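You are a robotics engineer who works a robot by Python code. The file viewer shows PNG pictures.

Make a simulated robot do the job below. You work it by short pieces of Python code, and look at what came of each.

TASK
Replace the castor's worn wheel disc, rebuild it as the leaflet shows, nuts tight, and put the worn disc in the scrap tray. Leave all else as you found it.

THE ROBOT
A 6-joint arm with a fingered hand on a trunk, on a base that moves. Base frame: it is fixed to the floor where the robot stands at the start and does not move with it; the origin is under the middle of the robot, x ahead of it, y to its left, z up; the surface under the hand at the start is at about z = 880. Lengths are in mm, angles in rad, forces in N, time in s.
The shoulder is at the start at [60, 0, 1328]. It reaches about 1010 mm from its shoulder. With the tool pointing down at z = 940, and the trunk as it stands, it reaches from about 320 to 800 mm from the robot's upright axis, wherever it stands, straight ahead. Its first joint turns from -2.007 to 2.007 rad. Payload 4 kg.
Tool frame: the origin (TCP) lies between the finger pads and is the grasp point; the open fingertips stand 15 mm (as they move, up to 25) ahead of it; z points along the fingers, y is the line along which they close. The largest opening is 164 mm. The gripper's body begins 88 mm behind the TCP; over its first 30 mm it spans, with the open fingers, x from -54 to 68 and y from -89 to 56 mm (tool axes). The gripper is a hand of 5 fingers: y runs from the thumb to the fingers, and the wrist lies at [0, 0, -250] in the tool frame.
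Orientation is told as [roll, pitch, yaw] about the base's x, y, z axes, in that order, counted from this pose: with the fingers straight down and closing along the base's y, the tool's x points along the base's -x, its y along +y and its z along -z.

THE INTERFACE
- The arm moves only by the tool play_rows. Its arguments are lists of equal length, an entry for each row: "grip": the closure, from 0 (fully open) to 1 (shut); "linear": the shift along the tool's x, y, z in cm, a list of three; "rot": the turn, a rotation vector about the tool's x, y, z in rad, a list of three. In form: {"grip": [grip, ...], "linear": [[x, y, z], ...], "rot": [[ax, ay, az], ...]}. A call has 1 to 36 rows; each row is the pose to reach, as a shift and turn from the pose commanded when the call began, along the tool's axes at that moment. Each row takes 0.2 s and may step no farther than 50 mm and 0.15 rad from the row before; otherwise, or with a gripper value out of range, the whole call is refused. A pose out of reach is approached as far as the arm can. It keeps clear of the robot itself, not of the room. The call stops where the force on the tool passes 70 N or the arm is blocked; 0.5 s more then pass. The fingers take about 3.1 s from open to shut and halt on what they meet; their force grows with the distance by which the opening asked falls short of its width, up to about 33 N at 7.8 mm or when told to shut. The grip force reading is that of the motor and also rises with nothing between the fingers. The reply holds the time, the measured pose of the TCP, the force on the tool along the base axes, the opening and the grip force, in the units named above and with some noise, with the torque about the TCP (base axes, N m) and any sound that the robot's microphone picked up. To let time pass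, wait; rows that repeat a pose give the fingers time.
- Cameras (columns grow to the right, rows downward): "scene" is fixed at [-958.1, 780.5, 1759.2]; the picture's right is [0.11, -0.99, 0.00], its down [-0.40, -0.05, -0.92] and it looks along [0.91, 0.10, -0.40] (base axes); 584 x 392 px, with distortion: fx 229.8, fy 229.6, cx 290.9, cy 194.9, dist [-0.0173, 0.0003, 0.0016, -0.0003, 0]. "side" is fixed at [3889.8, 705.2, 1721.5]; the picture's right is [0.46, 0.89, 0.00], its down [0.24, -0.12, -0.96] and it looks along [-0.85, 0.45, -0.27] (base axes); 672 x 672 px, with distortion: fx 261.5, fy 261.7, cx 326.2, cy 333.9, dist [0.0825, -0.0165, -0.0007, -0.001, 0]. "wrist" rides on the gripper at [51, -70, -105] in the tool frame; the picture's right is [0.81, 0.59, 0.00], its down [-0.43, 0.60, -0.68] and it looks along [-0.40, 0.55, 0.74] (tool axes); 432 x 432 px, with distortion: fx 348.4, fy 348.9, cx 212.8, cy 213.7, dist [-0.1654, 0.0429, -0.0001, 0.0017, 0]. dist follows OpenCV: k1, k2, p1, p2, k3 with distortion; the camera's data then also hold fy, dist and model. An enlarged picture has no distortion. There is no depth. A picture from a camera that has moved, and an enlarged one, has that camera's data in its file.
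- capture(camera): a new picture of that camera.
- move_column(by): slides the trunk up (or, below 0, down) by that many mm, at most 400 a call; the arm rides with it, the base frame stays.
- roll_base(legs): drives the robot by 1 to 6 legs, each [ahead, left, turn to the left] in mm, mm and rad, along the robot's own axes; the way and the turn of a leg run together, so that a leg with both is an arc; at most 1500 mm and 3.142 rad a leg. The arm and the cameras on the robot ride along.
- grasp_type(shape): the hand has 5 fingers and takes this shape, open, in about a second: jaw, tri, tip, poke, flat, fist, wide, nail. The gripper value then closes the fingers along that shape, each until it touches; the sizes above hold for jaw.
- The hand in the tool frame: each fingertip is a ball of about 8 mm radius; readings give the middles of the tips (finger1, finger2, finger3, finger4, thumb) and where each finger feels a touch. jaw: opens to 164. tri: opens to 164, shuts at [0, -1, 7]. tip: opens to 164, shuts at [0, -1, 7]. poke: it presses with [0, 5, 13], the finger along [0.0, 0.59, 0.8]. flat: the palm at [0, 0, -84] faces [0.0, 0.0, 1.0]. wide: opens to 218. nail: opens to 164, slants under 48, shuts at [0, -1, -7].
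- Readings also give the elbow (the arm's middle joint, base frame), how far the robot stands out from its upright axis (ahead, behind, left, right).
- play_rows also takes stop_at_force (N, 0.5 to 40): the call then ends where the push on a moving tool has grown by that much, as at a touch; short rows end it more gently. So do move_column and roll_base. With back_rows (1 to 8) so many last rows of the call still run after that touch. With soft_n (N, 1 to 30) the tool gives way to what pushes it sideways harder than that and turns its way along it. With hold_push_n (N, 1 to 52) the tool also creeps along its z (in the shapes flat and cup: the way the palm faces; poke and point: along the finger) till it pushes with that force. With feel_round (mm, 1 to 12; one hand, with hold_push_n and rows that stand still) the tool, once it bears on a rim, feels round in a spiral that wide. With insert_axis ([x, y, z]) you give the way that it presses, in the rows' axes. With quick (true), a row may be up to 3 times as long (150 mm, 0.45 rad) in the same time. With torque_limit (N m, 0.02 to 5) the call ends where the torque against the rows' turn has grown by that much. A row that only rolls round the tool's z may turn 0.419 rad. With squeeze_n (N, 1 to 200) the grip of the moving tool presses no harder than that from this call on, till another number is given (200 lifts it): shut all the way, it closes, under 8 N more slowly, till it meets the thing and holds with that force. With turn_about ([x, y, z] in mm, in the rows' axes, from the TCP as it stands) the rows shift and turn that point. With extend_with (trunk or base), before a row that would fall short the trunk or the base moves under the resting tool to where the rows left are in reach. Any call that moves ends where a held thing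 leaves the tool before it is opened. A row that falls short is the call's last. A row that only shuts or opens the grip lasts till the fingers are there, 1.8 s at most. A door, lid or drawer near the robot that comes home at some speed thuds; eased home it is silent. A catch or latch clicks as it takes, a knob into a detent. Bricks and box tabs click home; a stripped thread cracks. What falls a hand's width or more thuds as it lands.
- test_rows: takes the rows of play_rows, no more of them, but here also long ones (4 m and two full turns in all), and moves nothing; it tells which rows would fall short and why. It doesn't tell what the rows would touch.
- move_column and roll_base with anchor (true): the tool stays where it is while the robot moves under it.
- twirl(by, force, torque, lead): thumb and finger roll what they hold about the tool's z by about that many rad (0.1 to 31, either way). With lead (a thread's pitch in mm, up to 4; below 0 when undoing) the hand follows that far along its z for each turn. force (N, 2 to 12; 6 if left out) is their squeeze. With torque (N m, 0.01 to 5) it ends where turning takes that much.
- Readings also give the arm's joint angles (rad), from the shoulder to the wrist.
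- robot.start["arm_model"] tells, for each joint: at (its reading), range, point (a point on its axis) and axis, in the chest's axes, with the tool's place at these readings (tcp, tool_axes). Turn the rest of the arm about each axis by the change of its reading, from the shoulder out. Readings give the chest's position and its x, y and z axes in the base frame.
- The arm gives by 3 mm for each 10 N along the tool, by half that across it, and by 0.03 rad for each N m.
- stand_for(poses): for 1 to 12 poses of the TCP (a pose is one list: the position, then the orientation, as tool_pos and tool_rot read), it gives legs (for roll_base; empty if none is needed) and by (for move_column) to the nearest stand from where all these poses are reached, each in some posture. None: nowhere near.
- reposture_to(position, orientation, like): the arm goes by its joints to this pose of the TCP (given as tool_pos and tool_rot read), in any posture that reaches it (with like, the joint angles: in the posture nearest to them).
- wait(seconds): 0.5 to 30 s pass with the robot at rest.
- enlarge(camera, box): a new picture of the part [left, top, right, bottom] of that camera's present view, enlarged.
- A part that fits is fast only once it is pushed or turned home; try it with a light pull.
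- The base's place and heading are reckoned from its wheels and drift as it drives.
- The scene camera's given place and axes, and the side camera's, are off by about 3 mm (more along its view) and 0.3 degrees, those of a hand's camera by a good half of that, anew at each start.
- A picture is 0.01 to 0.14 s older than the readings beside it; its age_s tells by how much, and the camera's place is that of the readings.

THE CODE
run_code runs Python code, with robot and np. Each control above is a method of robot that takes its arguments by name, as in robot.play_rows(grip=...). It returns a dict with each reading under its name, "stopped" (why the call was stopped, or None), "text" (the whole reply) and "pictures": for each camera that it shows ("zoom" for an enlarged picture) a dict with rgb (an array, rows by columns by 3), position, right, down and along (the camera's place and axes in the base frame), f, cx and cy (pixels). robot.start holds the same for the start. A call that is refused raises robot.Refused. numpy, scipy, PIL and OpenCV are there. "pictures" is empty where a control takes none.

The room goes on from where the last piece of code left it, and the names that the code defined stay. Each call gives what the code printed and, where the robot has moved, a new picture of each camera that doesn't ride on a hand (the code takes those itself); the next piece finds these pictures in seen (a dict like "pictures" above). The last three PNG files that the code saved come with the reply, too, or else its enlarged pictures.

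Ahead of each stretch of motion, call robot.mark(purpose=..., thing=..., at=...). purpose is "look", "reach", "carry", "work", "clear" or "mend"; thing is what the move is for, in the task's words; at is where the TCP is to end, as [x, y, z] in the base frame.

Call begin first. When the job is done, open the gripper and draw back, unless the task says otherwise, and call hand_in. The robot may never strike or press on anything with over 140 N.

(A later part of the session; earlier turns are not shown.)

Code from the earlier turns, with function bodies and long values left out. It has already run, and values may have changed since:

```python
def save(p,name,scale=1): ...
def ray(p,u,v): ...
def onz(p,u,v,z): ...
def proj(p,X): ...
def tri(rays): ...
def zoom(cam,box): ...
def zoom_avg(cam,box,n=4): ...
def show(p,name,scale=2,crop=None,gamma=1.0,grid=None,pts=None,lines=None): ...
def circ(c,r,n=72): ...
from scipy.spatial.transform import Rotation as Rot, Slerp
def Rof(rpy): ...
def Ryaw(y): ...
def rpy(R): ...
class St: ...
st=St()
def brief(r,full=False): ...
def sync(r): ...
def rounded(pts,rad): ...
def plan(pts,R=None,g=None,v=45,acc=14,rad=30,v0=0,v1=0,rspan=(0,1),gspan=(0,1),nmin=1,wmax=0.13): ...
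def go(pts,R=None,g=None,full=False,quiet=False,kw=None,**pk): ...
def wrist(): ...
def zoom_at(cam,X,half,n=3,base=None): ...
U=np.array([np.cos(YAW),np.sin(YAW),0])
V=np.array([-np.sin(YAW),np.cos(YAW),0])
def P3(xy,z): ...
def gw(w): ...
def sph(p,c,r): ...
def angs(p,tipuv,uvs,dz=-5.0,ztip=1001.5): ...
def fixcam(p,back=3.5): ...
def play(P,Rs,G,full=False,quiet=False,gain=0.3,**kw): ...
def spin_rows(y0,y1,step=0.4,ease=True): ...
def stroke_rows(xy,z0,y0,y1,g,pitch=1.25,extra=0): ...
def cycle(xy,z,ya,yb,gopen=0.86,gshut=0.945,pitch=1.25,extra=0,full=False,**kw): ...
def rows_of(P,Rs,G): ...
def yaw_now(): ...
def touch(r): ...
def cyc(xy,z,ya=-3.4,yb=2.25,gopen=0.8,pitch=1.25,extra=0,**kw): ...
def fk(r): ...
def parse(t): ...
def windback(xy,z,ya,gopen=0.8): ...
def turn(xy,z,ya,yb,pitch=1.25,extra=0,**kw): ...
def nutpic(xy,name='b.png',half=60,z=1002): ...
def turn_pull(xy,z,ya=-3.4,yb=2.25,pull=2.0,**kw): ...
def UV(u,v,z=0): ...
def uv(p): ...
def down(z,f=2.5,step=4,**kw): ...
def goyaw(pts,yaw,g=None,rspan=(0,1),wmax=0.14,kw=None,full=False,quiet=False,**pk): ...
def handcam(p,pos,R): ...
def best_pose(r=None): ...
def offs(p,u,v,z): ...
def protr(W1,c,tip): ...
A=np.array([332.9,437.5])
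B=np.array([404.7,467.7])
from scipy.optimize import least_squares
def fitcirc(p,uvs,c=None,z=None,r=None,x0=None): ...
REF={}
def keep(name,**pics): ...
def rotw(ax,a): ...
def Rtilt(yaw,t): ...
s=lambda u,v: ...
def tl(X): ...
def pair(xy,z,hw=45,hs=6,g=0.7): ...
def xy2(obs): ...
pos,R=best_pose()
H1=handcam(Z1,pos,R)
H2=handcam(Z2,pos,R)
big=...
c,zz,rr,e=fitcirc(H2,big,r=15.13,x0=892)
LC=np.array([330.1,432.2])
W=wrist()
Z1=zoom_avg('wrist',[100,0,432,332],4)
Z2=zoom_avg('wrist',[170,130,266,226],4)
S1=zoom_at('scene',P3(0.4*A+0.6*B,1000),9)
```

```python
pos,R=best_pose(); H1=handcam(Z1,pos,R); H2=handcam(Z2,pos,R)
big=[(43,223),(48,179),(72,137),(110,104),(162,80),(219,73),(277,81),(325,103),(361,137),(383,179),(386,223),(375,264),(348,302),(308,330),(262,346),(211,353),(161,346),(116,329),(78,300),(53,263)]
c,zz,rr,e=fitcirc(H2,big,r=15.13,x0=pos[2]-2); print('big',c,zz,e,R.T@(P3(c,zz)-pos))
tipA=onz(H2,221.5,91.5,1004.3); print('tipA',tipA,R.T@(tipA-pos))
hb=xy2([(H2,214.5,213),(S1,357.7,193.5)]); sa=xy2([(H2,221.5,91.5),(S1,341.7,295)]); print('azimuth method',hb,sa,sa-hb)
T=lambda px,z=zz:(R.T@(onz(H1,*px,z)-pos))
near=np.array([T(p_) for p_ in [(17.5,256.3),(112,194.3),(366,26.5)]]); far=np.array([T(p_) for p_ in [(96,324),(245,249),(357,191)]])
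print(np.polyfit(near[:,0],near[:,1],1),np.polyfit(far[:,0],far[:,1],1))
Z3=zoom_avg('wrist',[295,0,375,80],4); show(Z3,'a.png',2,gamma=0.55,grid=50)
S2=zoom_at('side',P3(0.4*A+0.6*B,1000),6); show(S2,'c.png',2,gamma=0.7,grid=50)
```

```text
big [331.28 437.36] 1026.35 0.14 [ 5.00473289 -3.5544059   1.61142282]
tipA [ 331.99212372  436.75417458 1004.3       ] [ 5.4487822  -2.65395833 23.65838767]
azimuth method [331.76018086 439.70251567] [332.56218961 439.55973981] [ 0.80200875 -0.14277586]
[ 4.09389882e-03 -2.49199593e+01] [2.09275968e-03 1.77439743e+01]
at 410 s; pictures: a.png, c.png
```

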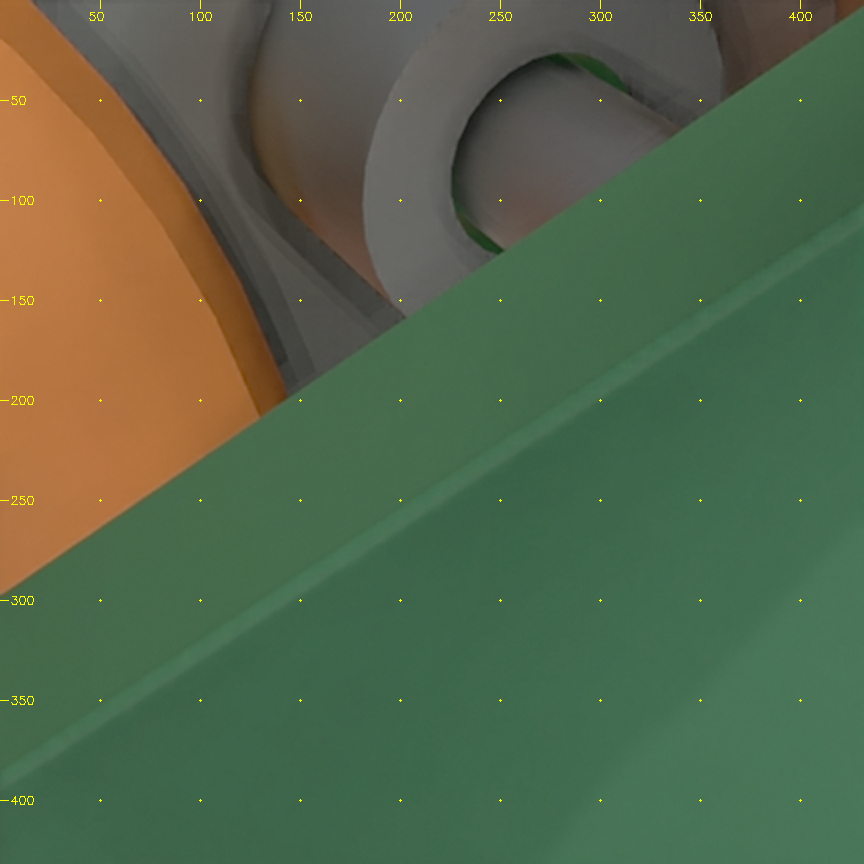

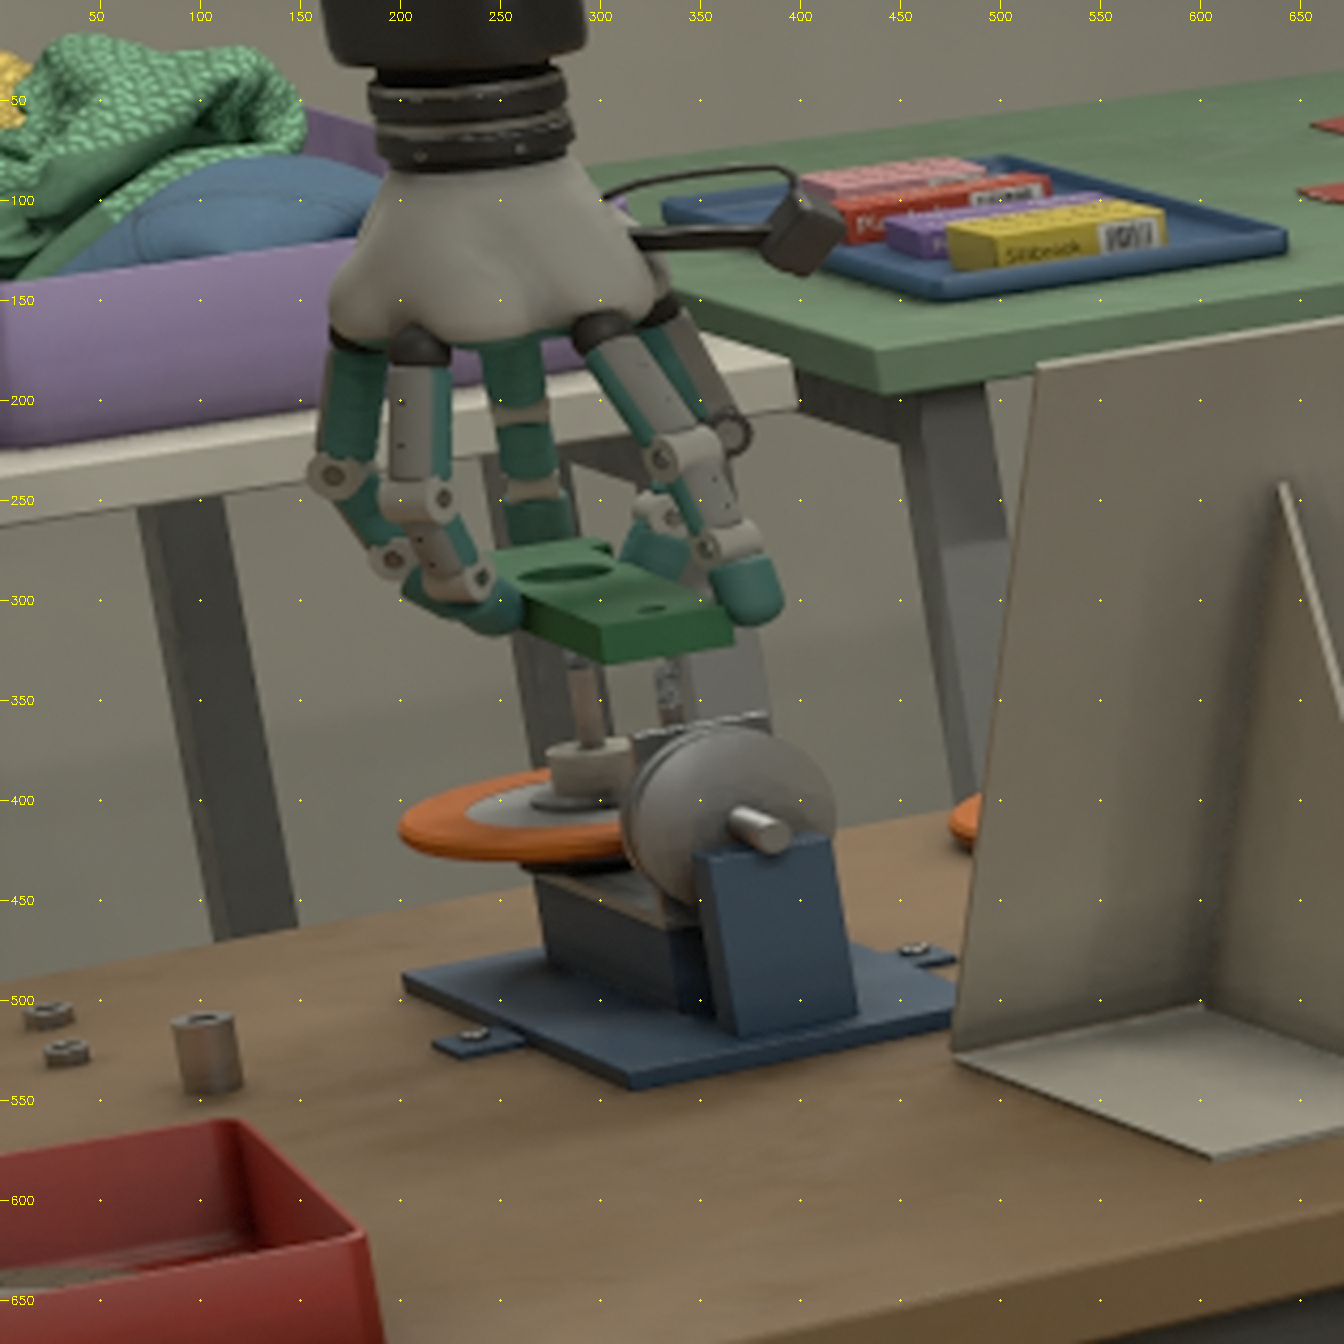

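```python
H3=handcam(Z3,pos,R)
ring=[(181,100),(185,70),(198,38),(216,12),(184,125),(194,148),(360,30),(355,8)]
print('sleeve outer',fitcirc(H3,ring,z=947.5))
hole=[(226,92),(229,69),(240,49),(258,34),(279,26),(300,30),(313,42),(230,112),(243,124)]
cb=fitcirc(H3,hole,z=947.5); print('sleeve hole',cb, R.T@(P3(cb[0],947.5)-pos))
# rear stud from its silhouette edges, azimuth only
def azoff(p,u,v,xy):
    o,d=ray(p,u,v); n=np.array([-d[1],d[0]]); n/=np.linalg.norm(n); return n@(o[:2]-xy), n
sh=c+80*(R[:2,0]+0.003*R[:2,1]); print('small hole est',sh)
e1,n=azoff(H3,312,46,sh); e2,_=azoff(H3,250,124,sh); print('wrist: stud lateral offset from small hole',(e1+e2)/2,e1-e2,n)
e1,n=azoff(S2,334.3,345,B); e2,_=azoff(S2,325.6,304.3,B); print('side: stud-hole',e1-e2,n)
e1,n=azoff(S2,292.5,355,A); e2,_=azoff(S2,282.3,286,A); print('side: A stud-big hole',e1-e2,n)
print(pos,st.p)
```

```text
sleeve outer (array([405.09, 468.41]), 947.5, 9.16, 0.08)
sleeve hole (array([405.16, 468.31]), 947.5, 4.65, 0.07) [85.18442873 -3.24753782 80.38071639]
small hole est [405.13255314 468.11469849]
wrist: stud lateral offset from small hole 0.07773018482642158 8.236218043815436 [0.61323135 0.78990336]
side: stud-hole -1.196393457445291 [ 0.07234973 -0.99737932]
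side: A stud-big hole 0.7817823433838953 [ 0.0796754  -0.99682086]
[ 328.04526679  432.14119899 1027.9557563 ] [ 330.1  432.2 1027. ]
at 410 s; pictures: none, as the robot has not moved
```

```python
q=st.p[:2]+np.array([0.3,0.1])
P=[P3(q,z) for z in [1025,1023,1021,1019,1017,1014,1011,1008,1005,1002]]
r=play(P,[st.R]*len(P),[st.g]*len(P),stop_at_force=3,full=True)
def leverlook():
    global W,Z1,S1,S2
    W=wrist(); Z1=zoom_avg('wrist',[100,0,432,332],2); show(Z1,'a.png',2,gamma=0.6,grid=50)
    S1=zoom_at('scene',P3(0.4*A+0.6*B,st.p[2]-10),9); show(S1,'b.png',1.5,gamma=0.7)
    S2=zoom_at('side',P3(0.4*A+0.6*B,st.p[2]-10),6); show(S2,'c.png',1.5,gamma=0.7)
leverlook()
```

```text
t: 411.9
tool_pos: [330.4, 432.5, 1019.9]
tool_rot: [-0.003, 0.001, -2.742]
ft_force: [-2.2, -0.7, -0.9]
ft_torque: [0.02, 0.01, 0.07]
width: 46.8
grasp_force: 26.1
shape: tri
fingertips: [[89.1, -30.9, 4.4], [15.5, 22.3, 4.7], [-15.7, 21.7, 4.0], [-87.6, -28.8, 5.3], [-0.5, -27.9, 6.5]]
touch: [[87.9, -24.0, 1.0], [16.1, 17.2, 4.8], [-14.8, 16.7, 4.7], -, [0.2, -25.0, 6.0]]
joint angles: [-1.009, 0.658, 0.0, 1.887, 0.005, 0.592, 2.175]
elbow: [189.5, 209.6, 1587.0]
joints allow a turn about the tool's z of: [0.698, -5.061]
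trunk travel left (down, up): [-856.0, 134.0]
robot x, y, heading: [2.8, -1.3, 0.004]
stands out: [413.0, 308.0, 546.0, 308.0]
chest position: [1.1, 2.5, 1328.1]
chest axes: [[1.0, 0.0, -0.0005], [0.0, 1.0, -0.0026], [0.0005, 0.0026, 1.0]]
stopped in row 7: the force on the tool changed by as much as was asked; the commanded pose now lies on the row's line, as far along as the tool got
at 412 s; pictures: scene, side, a.png, b.png, c.png
```

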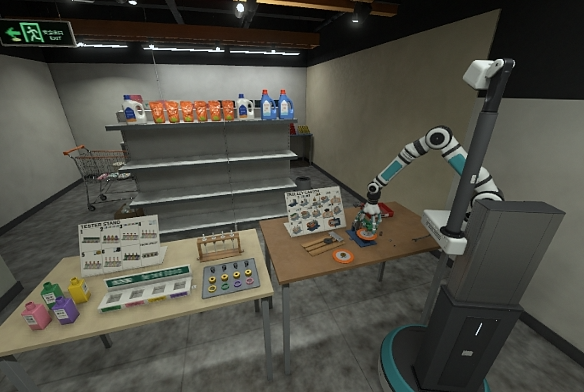

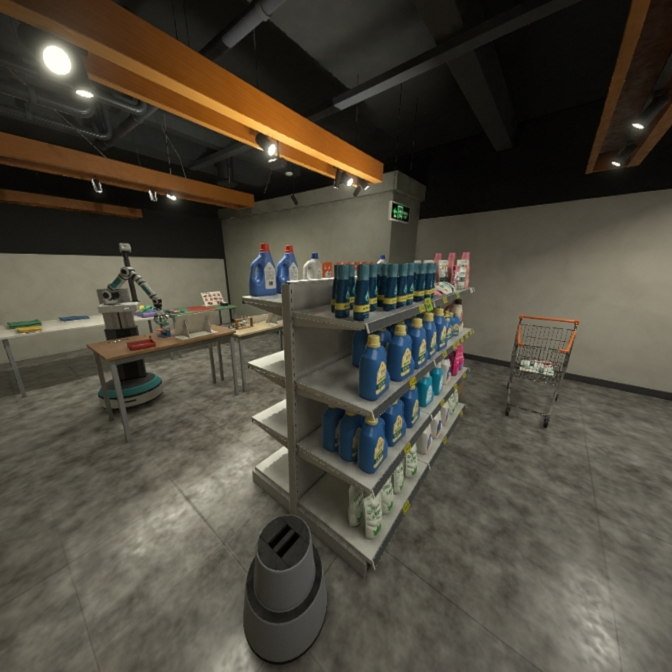

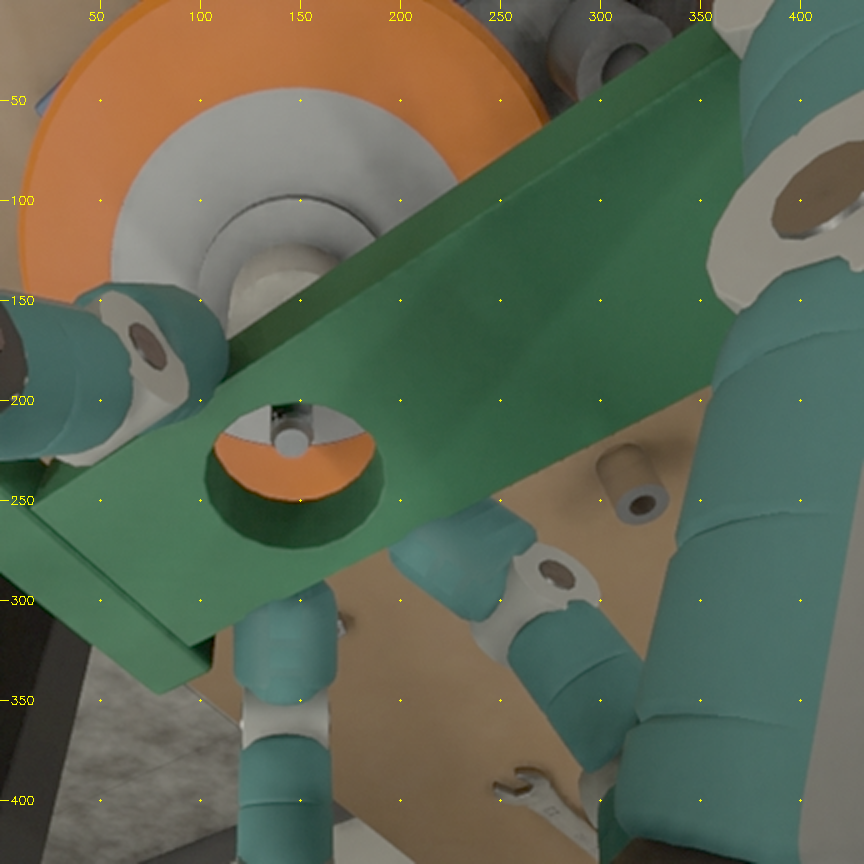

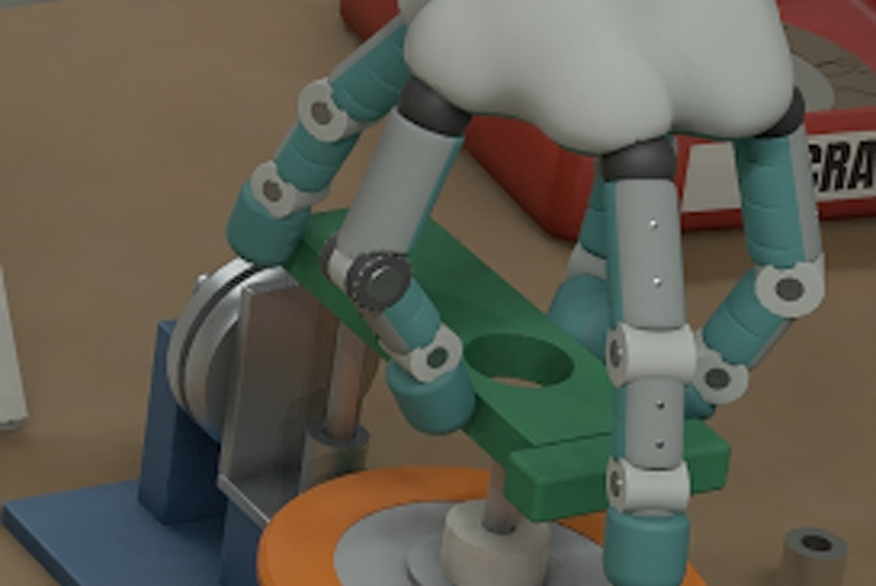

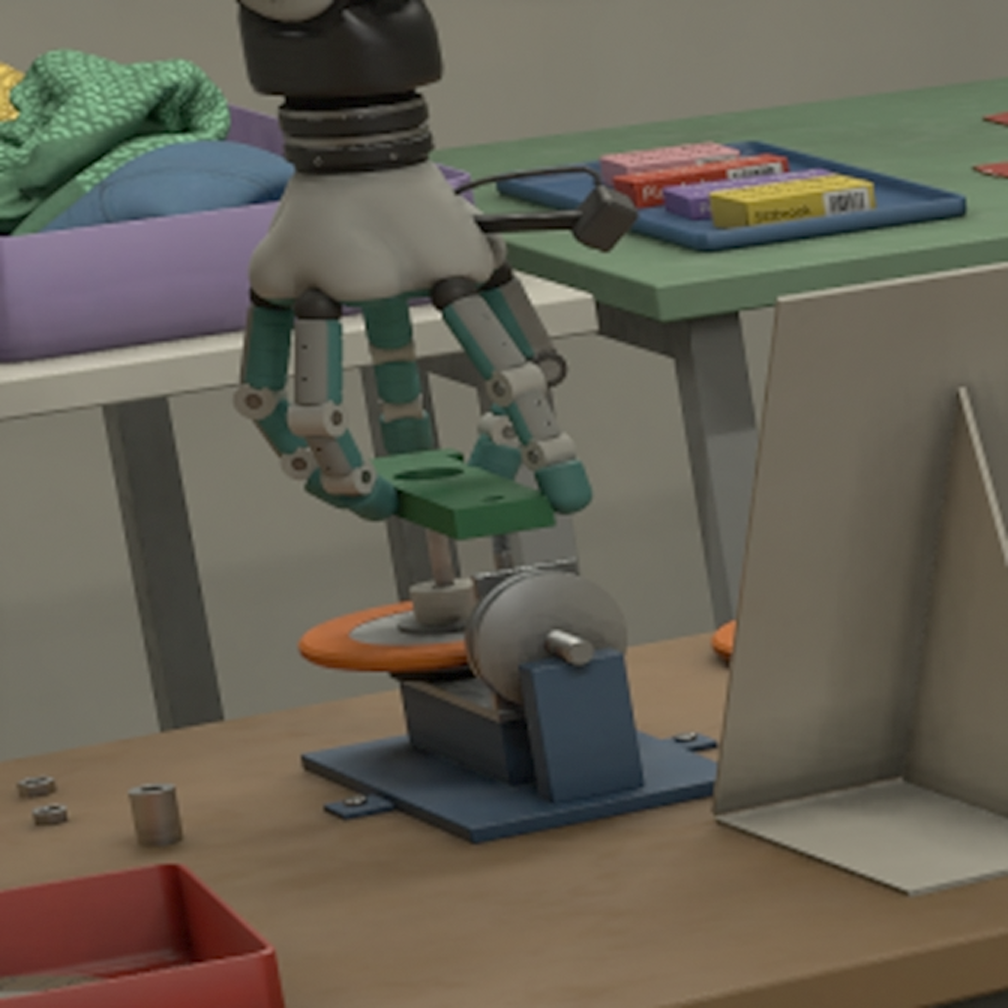

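```python
def leveroff(tip):
    pos,R=best_pose(); H=handcam(Z1,pos,R); t=R.T@(onz(H,*tip,1004.3)-pos); return t
print(leveroff((145.7,220.7)))
pos,R=best_pose(); H=handcam(Z1,pos,R)
c,zz,rr,e=fitcirc(H,[(102.5,240),(191.7,238),(147,201.5),(147,274),(114,213),(180,264)],z=pos[2]-1.6); print(R.T@(P3(c,zz)-pos),rr)
q=st.p[:2]-1.2*U[:2]
P=[P3(q,z) for z in [st.p[2]-0.5,1017,1014,1011,1008,1005,1002,999]]
r=play(P,[st.R]*len(P),[st.g]*len(P),stop_at_force=3.5,full=True)
leverlook()
```

```text
[ 3.62708514 -3.42682893 15.39978036]
[ 4.81696674 -4.26900236  1.61342782] 15.02
t: 413.9
tool_pos: [330.3, 433.7, 1005.8]
tool_rot: [-0.005, 0.006, -2.741]
ft_force: [-0.3, 0.3, 1.1]
ft_torque: [0.06, -0.1, -0.01]
width: 46.4
grasp_force: 26.5
shape: tri
fingertips: [[89.1, -30.9, 4.4], [15.5, 22.3, 4.7], [-16.3, 21.7, 4.3], [-87.6, -28.8, 5.3], [-0.5, -27.9, 6.5]]
touch: [[87.8, -24.2, -3.3], [16.4, 17.2, 4.1], [-15.9, 17.3, 5.2], -, [-0.9, -24.9, 6.4]]
joint angles: [-1.012, 0.686, 0.0, 1.885, 0.002, 0.562, 2.183]
elbow: [193.9, 216.4, 1575.1]
joints allow a turn about the tool's z of: [0.698, -5.061]
trunk travel left (down, up): [-856.0, 134.0]
robot x, y, heading: [2.8, -1.3, 0.004]
stands out: [412.0, 308.0, 546.0, 308.0]
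chest position: [1.5, 2.5, 1328.1]
chest axes: [[1.0, 0.0, -0.0007], [0.0, 1.0, -0.0026], [0.0007, 0.0026, 1.0]]
stopped in row 8: the force on the tool changed by as much as was asked; the commanded pose now lies on the row's line, as far along as the tool got
at 414 s; pictures: scene, side, a.png, b.png, c.png
```

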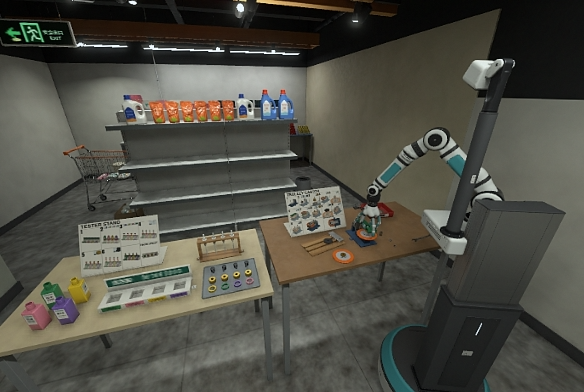

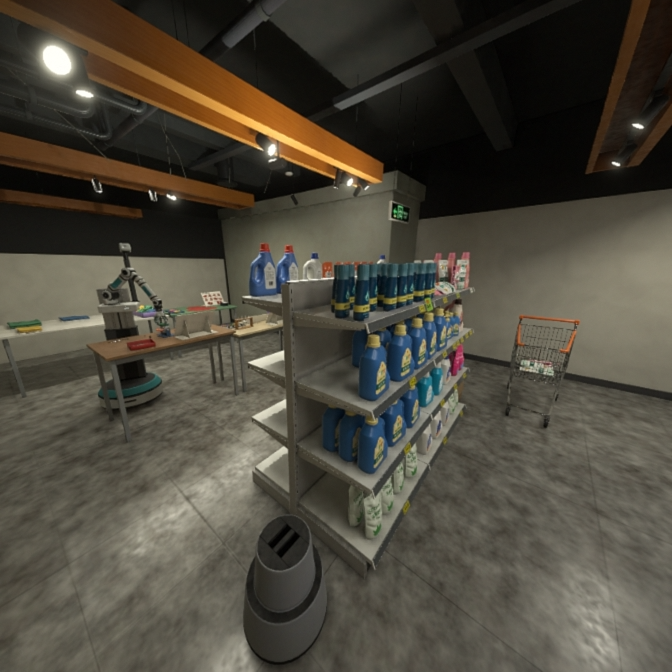

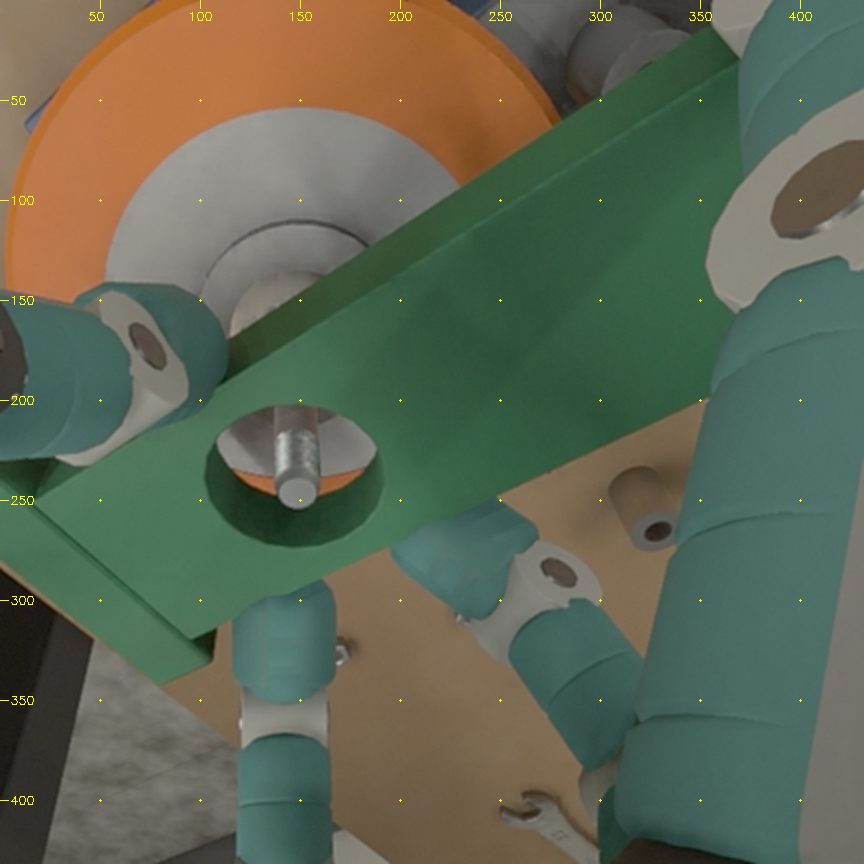

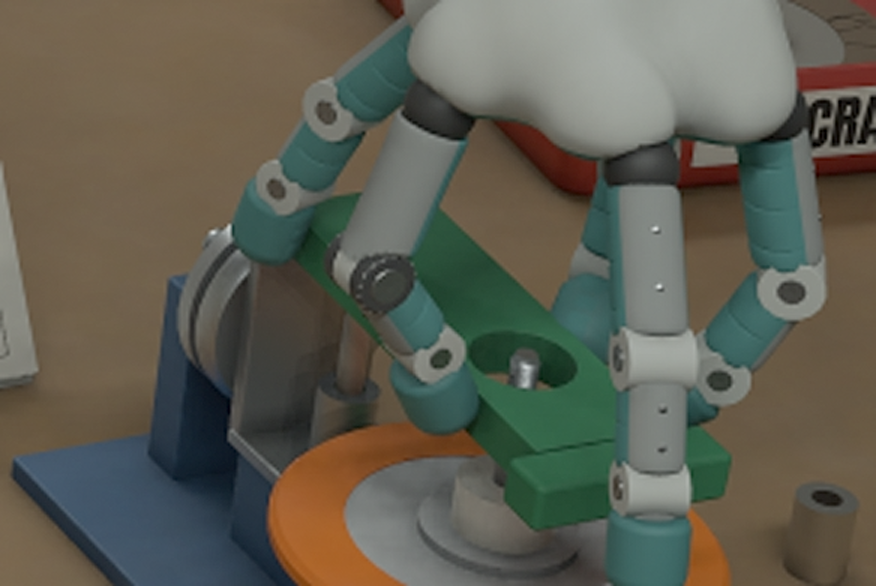

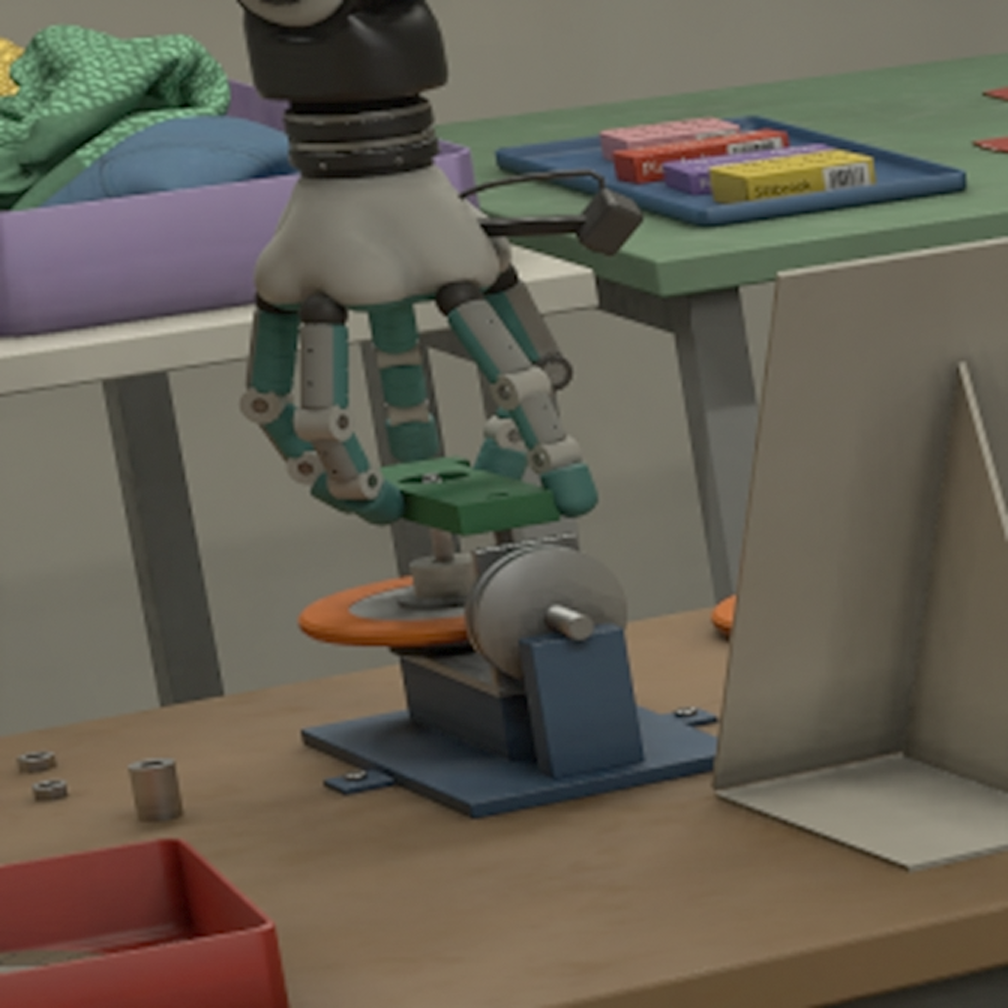

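```python
def leverfit(Zp,near,far,hole,bot=()):
    Ht=handcam(Zp,np.zeros(3),np.eye(3))
    def res(x):
        c=x[:3]; Rl=Rot.from_euler('zyx',[x[3],x[4],x[5]]).as_matrix(); out=[]
        def hit(px,dz=0):
            o,d=ray(Ht,*px); o=Rl.T@(o-c); d=Rl.T@d; return o+d*(dz-o[2])/d[2]
        out+=[hit(p_)[1]+21.35 for p_ in near]+[hit(p_)[1]-21.25 for p_ in far]+[np.linalg.norm(hit(p_)[:2])-15.1 for p_ in hole]+[hit(p_,14)[1]+22.0 for p_ in bot]
        out+=[x[5]*3,(x[2]-1.6)*0.2]
        return out
    s=least_squares(res,[4.8,-3.5,1.6,0,0,0]); return s.x,np.abs(s.fun).max()
x,e=leverfit(Z1,[(19,252.5),(112,192),(200,136),(366,31)],[(96,319),(245,248.5),(354,198.5)],[(102.7,238),(191.7,238),(147,202.3),(147,273.3)],[(114,171),(280,61),(355,13.5)])
print(x.round(3),e)
x0,e=leverfit(REF['lever_grip']['z1'],[(18.5,258.3),(113.3,196),(250,106),(388,14.5)],[(97,325),(245,250),(362,190.3)],[(104.7,241),(194.2,240),(150,204.7),(149,276.3)],[(116,171.5),(365,0)])
print(x0.round(3),e)
print(leveroff((149,246)), st.p, yaw_now())
```

```text
[ 3.635 -2.629  4.281  0.005  0.05  -0.035] 0.5361466848147475
[ 4.583e+00 -2.627e+00  2.055e+00  0.000e+00  3.000e-03 -4.000e-03] 0.1940021212473031
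[ 4.01297651 -2.16509757  1.52035294] [ 329.29472681  431.83269799 1005.825     ] -2.7439999999999998
at 414 s; pictures: none, as the robot has not moved
```

```python
def pitch_rows(th,piv,n,dz=0):
    P=[];Rs=[]
    for k in range(1,n+1):
        Q=Rot.from_rotvec(V*th*k/n).as_matrix(); P.append(piv+Q@(st.p-piv)+np.array([0,0,dz*k/n])); Rs.append(Q@st.R)
    return P,Rs
piv=st.p+85*U+np.array([0,0,-6.0])
P,Rs=pitch_rows(0.065,piv,3,dz=-3)
q=P[-1]; print(q)
for z in np.arange(q[2]-3,992,-3): P.append(P3(q,z)); Rs.append(Rs[-1])
r=play(P,Rs,[st.g]*len(P),stop_at_force=2.5,full=True)
leverlook()
```

```text
[ 329.81901749  432.05436454 1008.33343976]
t: 416.0
tool_pos: [330.0, 432.4, 992.8]
tool_rot: [-0.002, -0.065, -2.745]
ft_force: [-0.2, 0.8, 0.0]
ft_torque: [0.0, 0.05, 0.0]
width: 46.9
grasp_force: 25.9
shape: tri
fingertips: [[89.1, -30.9, 4.4], [16.4, 22.9, 4.9], [-15.6, 21.1, 4.6], [-87.6, -28.8, 5.3], [0.4, -29.5, 5.8]]
touch: [[88.6, -24.7, 0.2], [17.8, 16.8, 5.8], [-15.9, 17.2, 4.3], -, [-0.3, -24.7, 6.0]]
joint angles: [-0.995, 0.742, 0.0, 1.824, 0.065, 0.627, 2.115]
elbow: [204.1, 223.5, 1563.7]
joints allow a turn about the tool's z of: [0.873, -5.061]
trunk travel left (down, up): [-856.0, 134.0]
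robot x, y, heading: [2.8, -1.3, 0.004]
stands out: [411.0, 308.0, 550.0, 308.0]
chest position: [1.6, 2.6, 1328.1]
chest axes: [[1.0, 0.0, -0.0009], [0.0, 1.0, -0.0027], [0.0009, 0.0027, 1.0]]
at 416 s; pictures: scene, side, a.png, b.png, c.png
```

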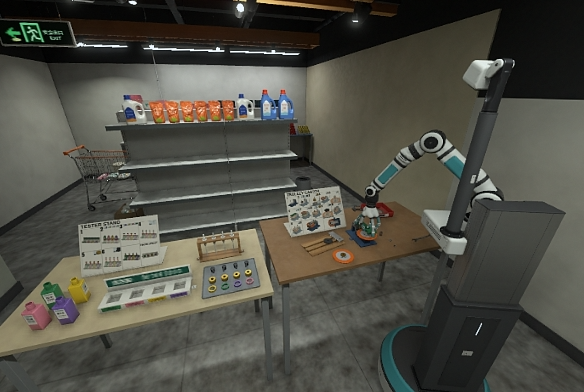

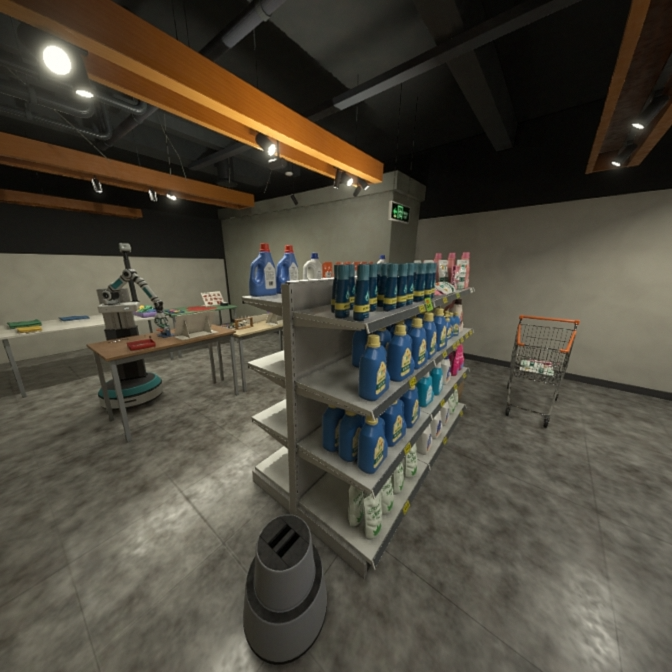

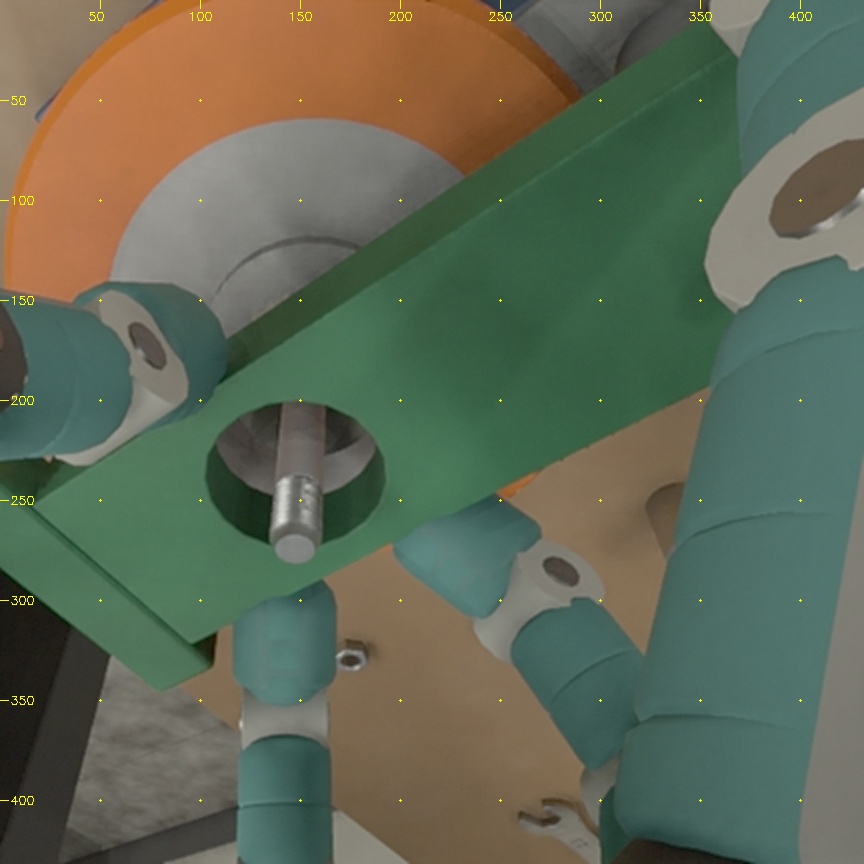

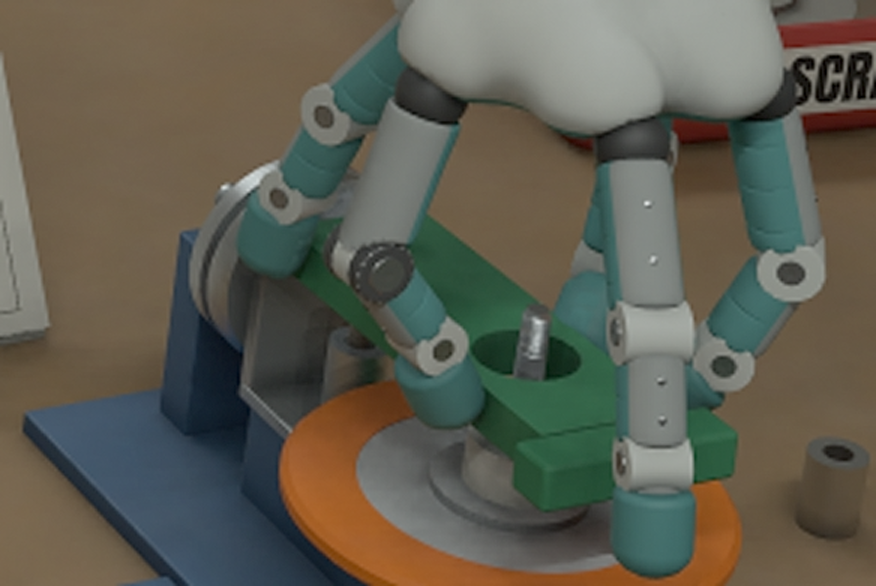

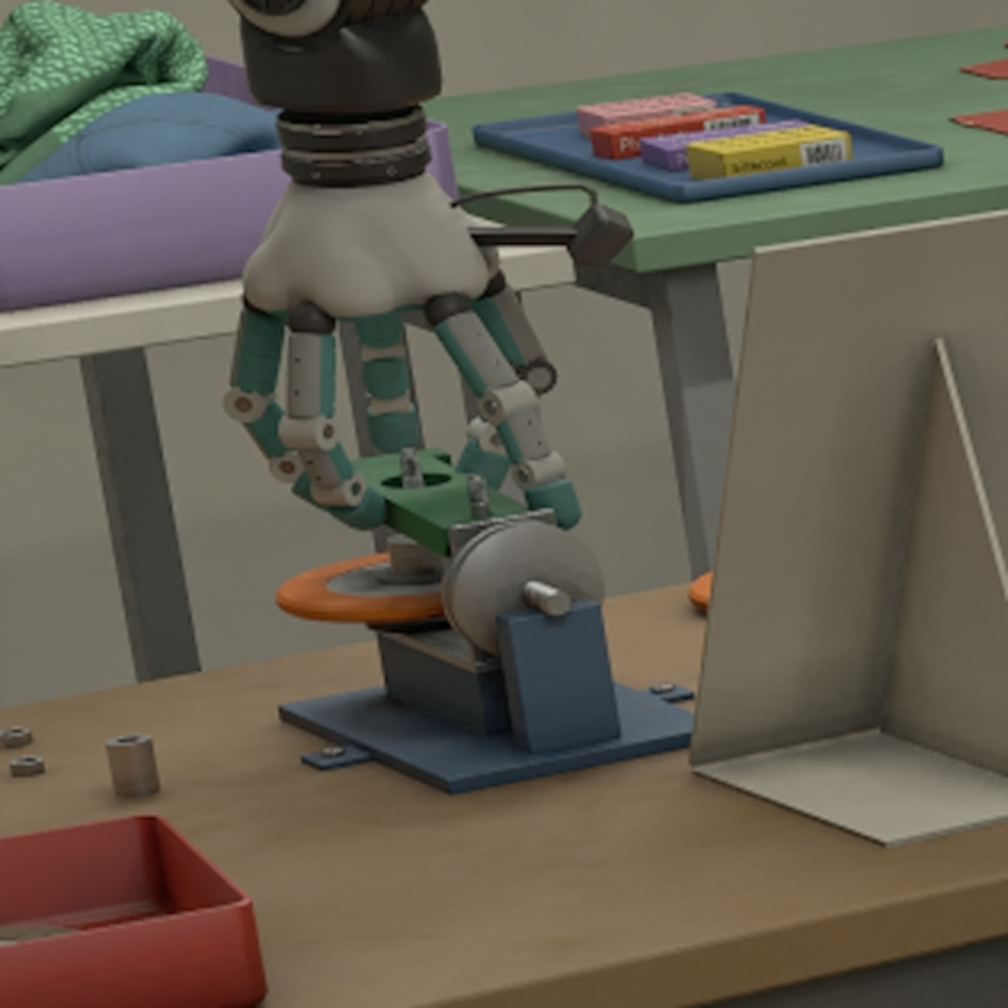

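```python
pos,R=best_pose(); H=handcam(Z1,pos,R)
x,e=leverfit(Z1,[(19,254),(112,192.5),(250,100.5),(366,26.5)],[(96,321.5),(245,247),(354,192.5)],[(102.7,238),(192.5,237),(148,201.3),(125,269.5)],[(114,170),(233,88),(355,11)])
print(x.round(3),e)
hb=pos+R@x[:3]; tipA=onz(H,147,274.5,1004.3); print(hb,tipA,(tipA-hb)[:2])
hs=xy2([(H,147.6,237.5),(S1,526/1.5,354.5/1.5)]); sa=xy2([(H,147,274.5),(S1,533/1.5,345/1.5)]); print(sa-hs)
```

```text
[ 4.091e+00 -3.083e+00  3.479e+00  1.500e-02 -4.000e-03 -2.700e-02] 0.8131890339777783
[332.1925294  436.92508256 989.08319536] [ 332.40153802  435.48436337 1004.3       ] [ 0.20900861 -1.44071919]
[ 0.21648967 -1.54234285]
at 416 s; pictures: none, as the robot has not moved
```

```python
piv=st.p+85*U+np.array([0,0,-12.0])
P=[];Rs=[]
for k in (1,2,3):
    Q=Rot.from_rotvec((-0.03*V+np.array([0,0,0.018]))*k/3).as_matrix(); P.append(piv+Q@(st.p-piv)+np.array([0,0,-1.7*k])); Rs.append(Q@st.R)
q=P[-1]; print(q)
for z in [983.5,982]: P.append(P3(q,z)); Rs.append(Rs[-1])
r=play(P,Rs,[st.g]*len(P),stop_at_force=2.5,full=True)
leverlook()
```

```text
[330.13236199 430.52253822 985.67856048]
t: 417.4
tool_pos: [329.2, 430.8, 982.4]
tool_rot: [-0.001, -0.031, -2.73]
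ft_force: [-0.4, 0.0, -0.7]
ft_torque: [-0.02, 0.04, -0.01]
width: 46.5
grasp_force: 26.1
shape: tri
fingertips: [[89.1, -30.9, 4.4], [16.4, 22.9, 4.9], [-15.5, 22.1, 5.3], [-87.6, -28.8, 5.3], [0.4, -29.5, 5.8]]
touch: [[88.1, -24.3, -0.1], [17.2, 17.0, 5.2], [-16.6, 16.9, 4.8], -, [0.2, -25.2, 6.2]]
joint angles: [-1.0, 0.749, 0.0, 1.85, 0.038, 0.565, 2.128]
elbow: [205.0, 226.6, 1558.8]
joints allow a turn about the tool's z of: [0.873, -5.061]
trunk travel left (down, up): [-856.0, 134.0]
robot x, y, heading: [2.8, -1.3, 0.004]
stands out: [411.0, 308.0, 546.0, 308.0]
chest position: [1.6, 2.6, 1328.1]
chest axes: [[1.0, 0.0, -0.0009], [0.0, 1.0, -0.0027], [0.0009, 0.0027, 1.0]]
at 417 s; pictures: scene, side, a.png, b.png, c.png
```

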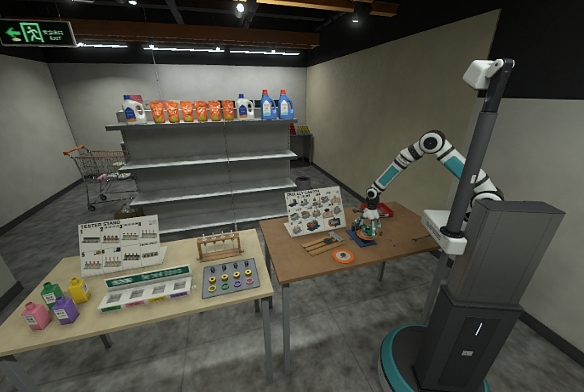

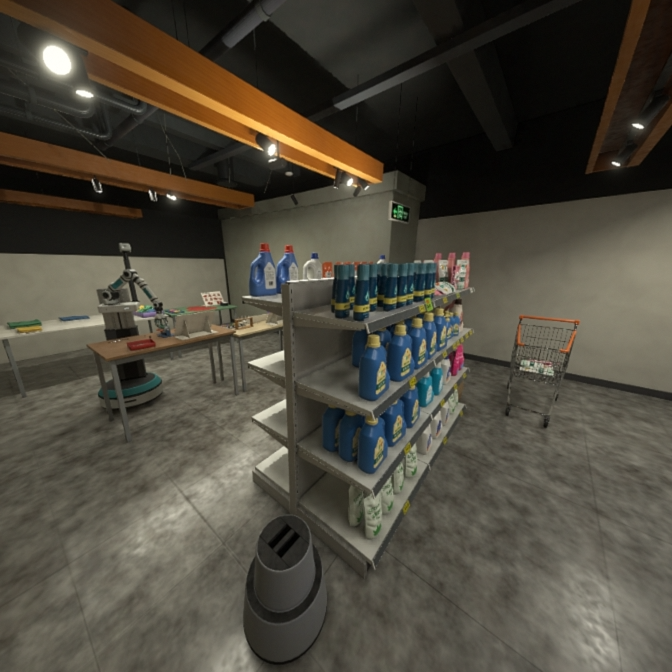

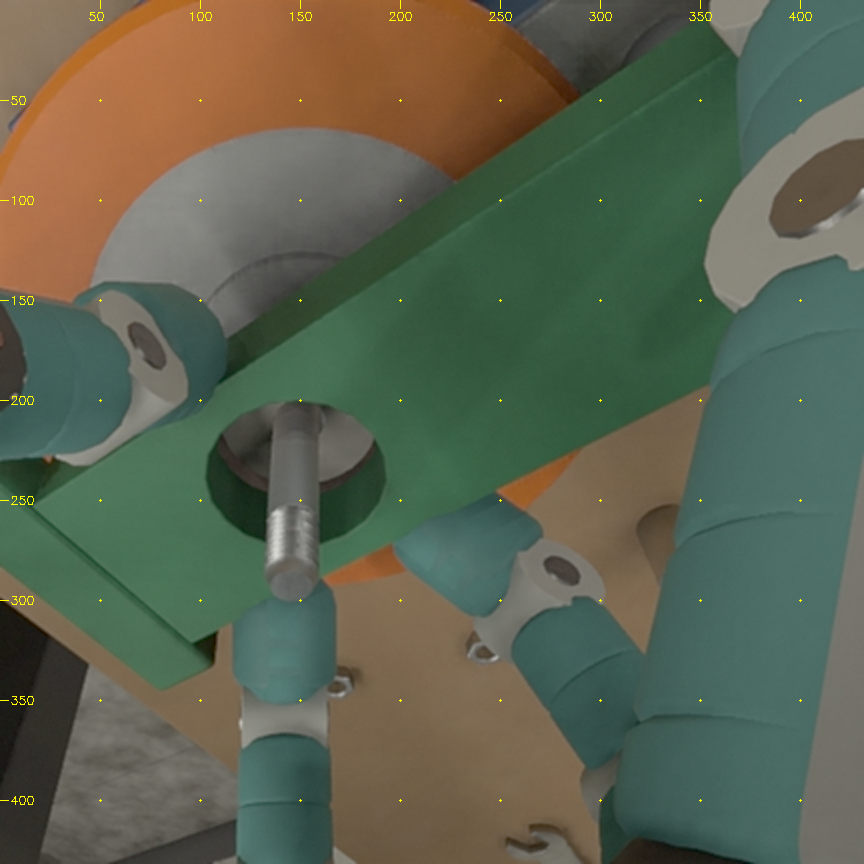

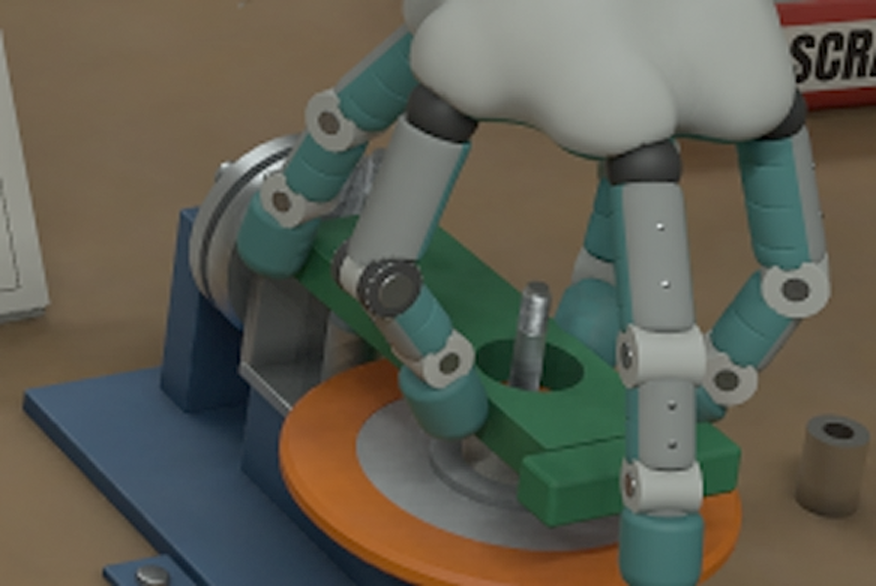

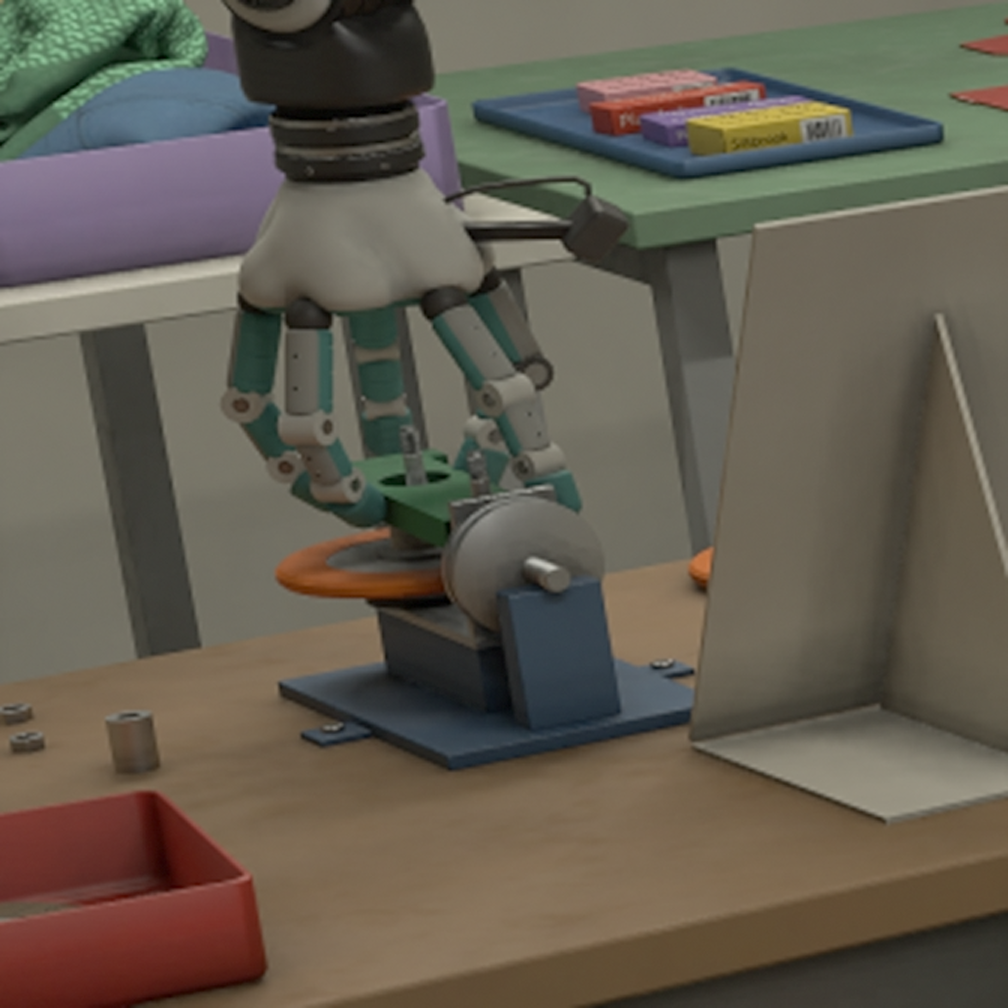

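```python
q=st.p[:2]+np.array([0.2,0.2])
zs=[980,978,976,973,970,967.5,965,963]
P=[P3(q,z) for z in zs]
Rs=[Rot.from_rotvec(-0.02*V*min(1,max(0,(k-2)/4))).as_matrix()@st.R for k in range(len(zs))]
r=play(P,Rs,[st.g]*len(P),stop_at_force=3.5,full=True)
leverlook()
```

```text
t: 419.7
tool_pos: [329.9, 430.3, 964.6]
tool_rot: [-0.006, -0.011, -2.729]
ft_force: [-0.4, 0.2, 1.1]
ft_torque: [0.02, -0.08, 0.02]
width: 46.5
grasp_force: 26.3
shape: tri
fingertips: [[89.1, -30.9, 4.4], [16.4, 22.9, 4.9], [-15.5, 22.1, 5.3], [-87.6, -28.8, 5.3], [0.4, -29.5, 5.8]]
touch: [[88.2, -24.6, 0.0], [17.2, 17.1, 4.1], [-16.7, 17.6, 5.2], -, [-0.3, -24.9, 5.6]]
joint angles: [-1.004, 0.782, 0.0, 1.852, 0.023, 0.513, 2.143]
elbow: [210.6, 231.4, 1549.1]
joints allow a turn about the tool's z of: [0.873, -5.061]
trunk travel left (down, up): [-856.0, 134.0]
robot x, y, heading: [2.8, -1.3, 0.004]
stands out: [412.0, 308.0, 545.0, 308.0]
chest position: [1.5, 2.5, 1328.1]
chest axes: [[1.0, 0.0, -0.0008], [0.0, 1.0, -0.0027], [0.0008, 0.0027, 1.0]]
stopped in row 8: the force on the tool changed by as much as was asked; the commanded pose now lies on the row's line, as far along as the tool got
at 420 s; pictures: scene, side, a.png, b.png, c.png
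```

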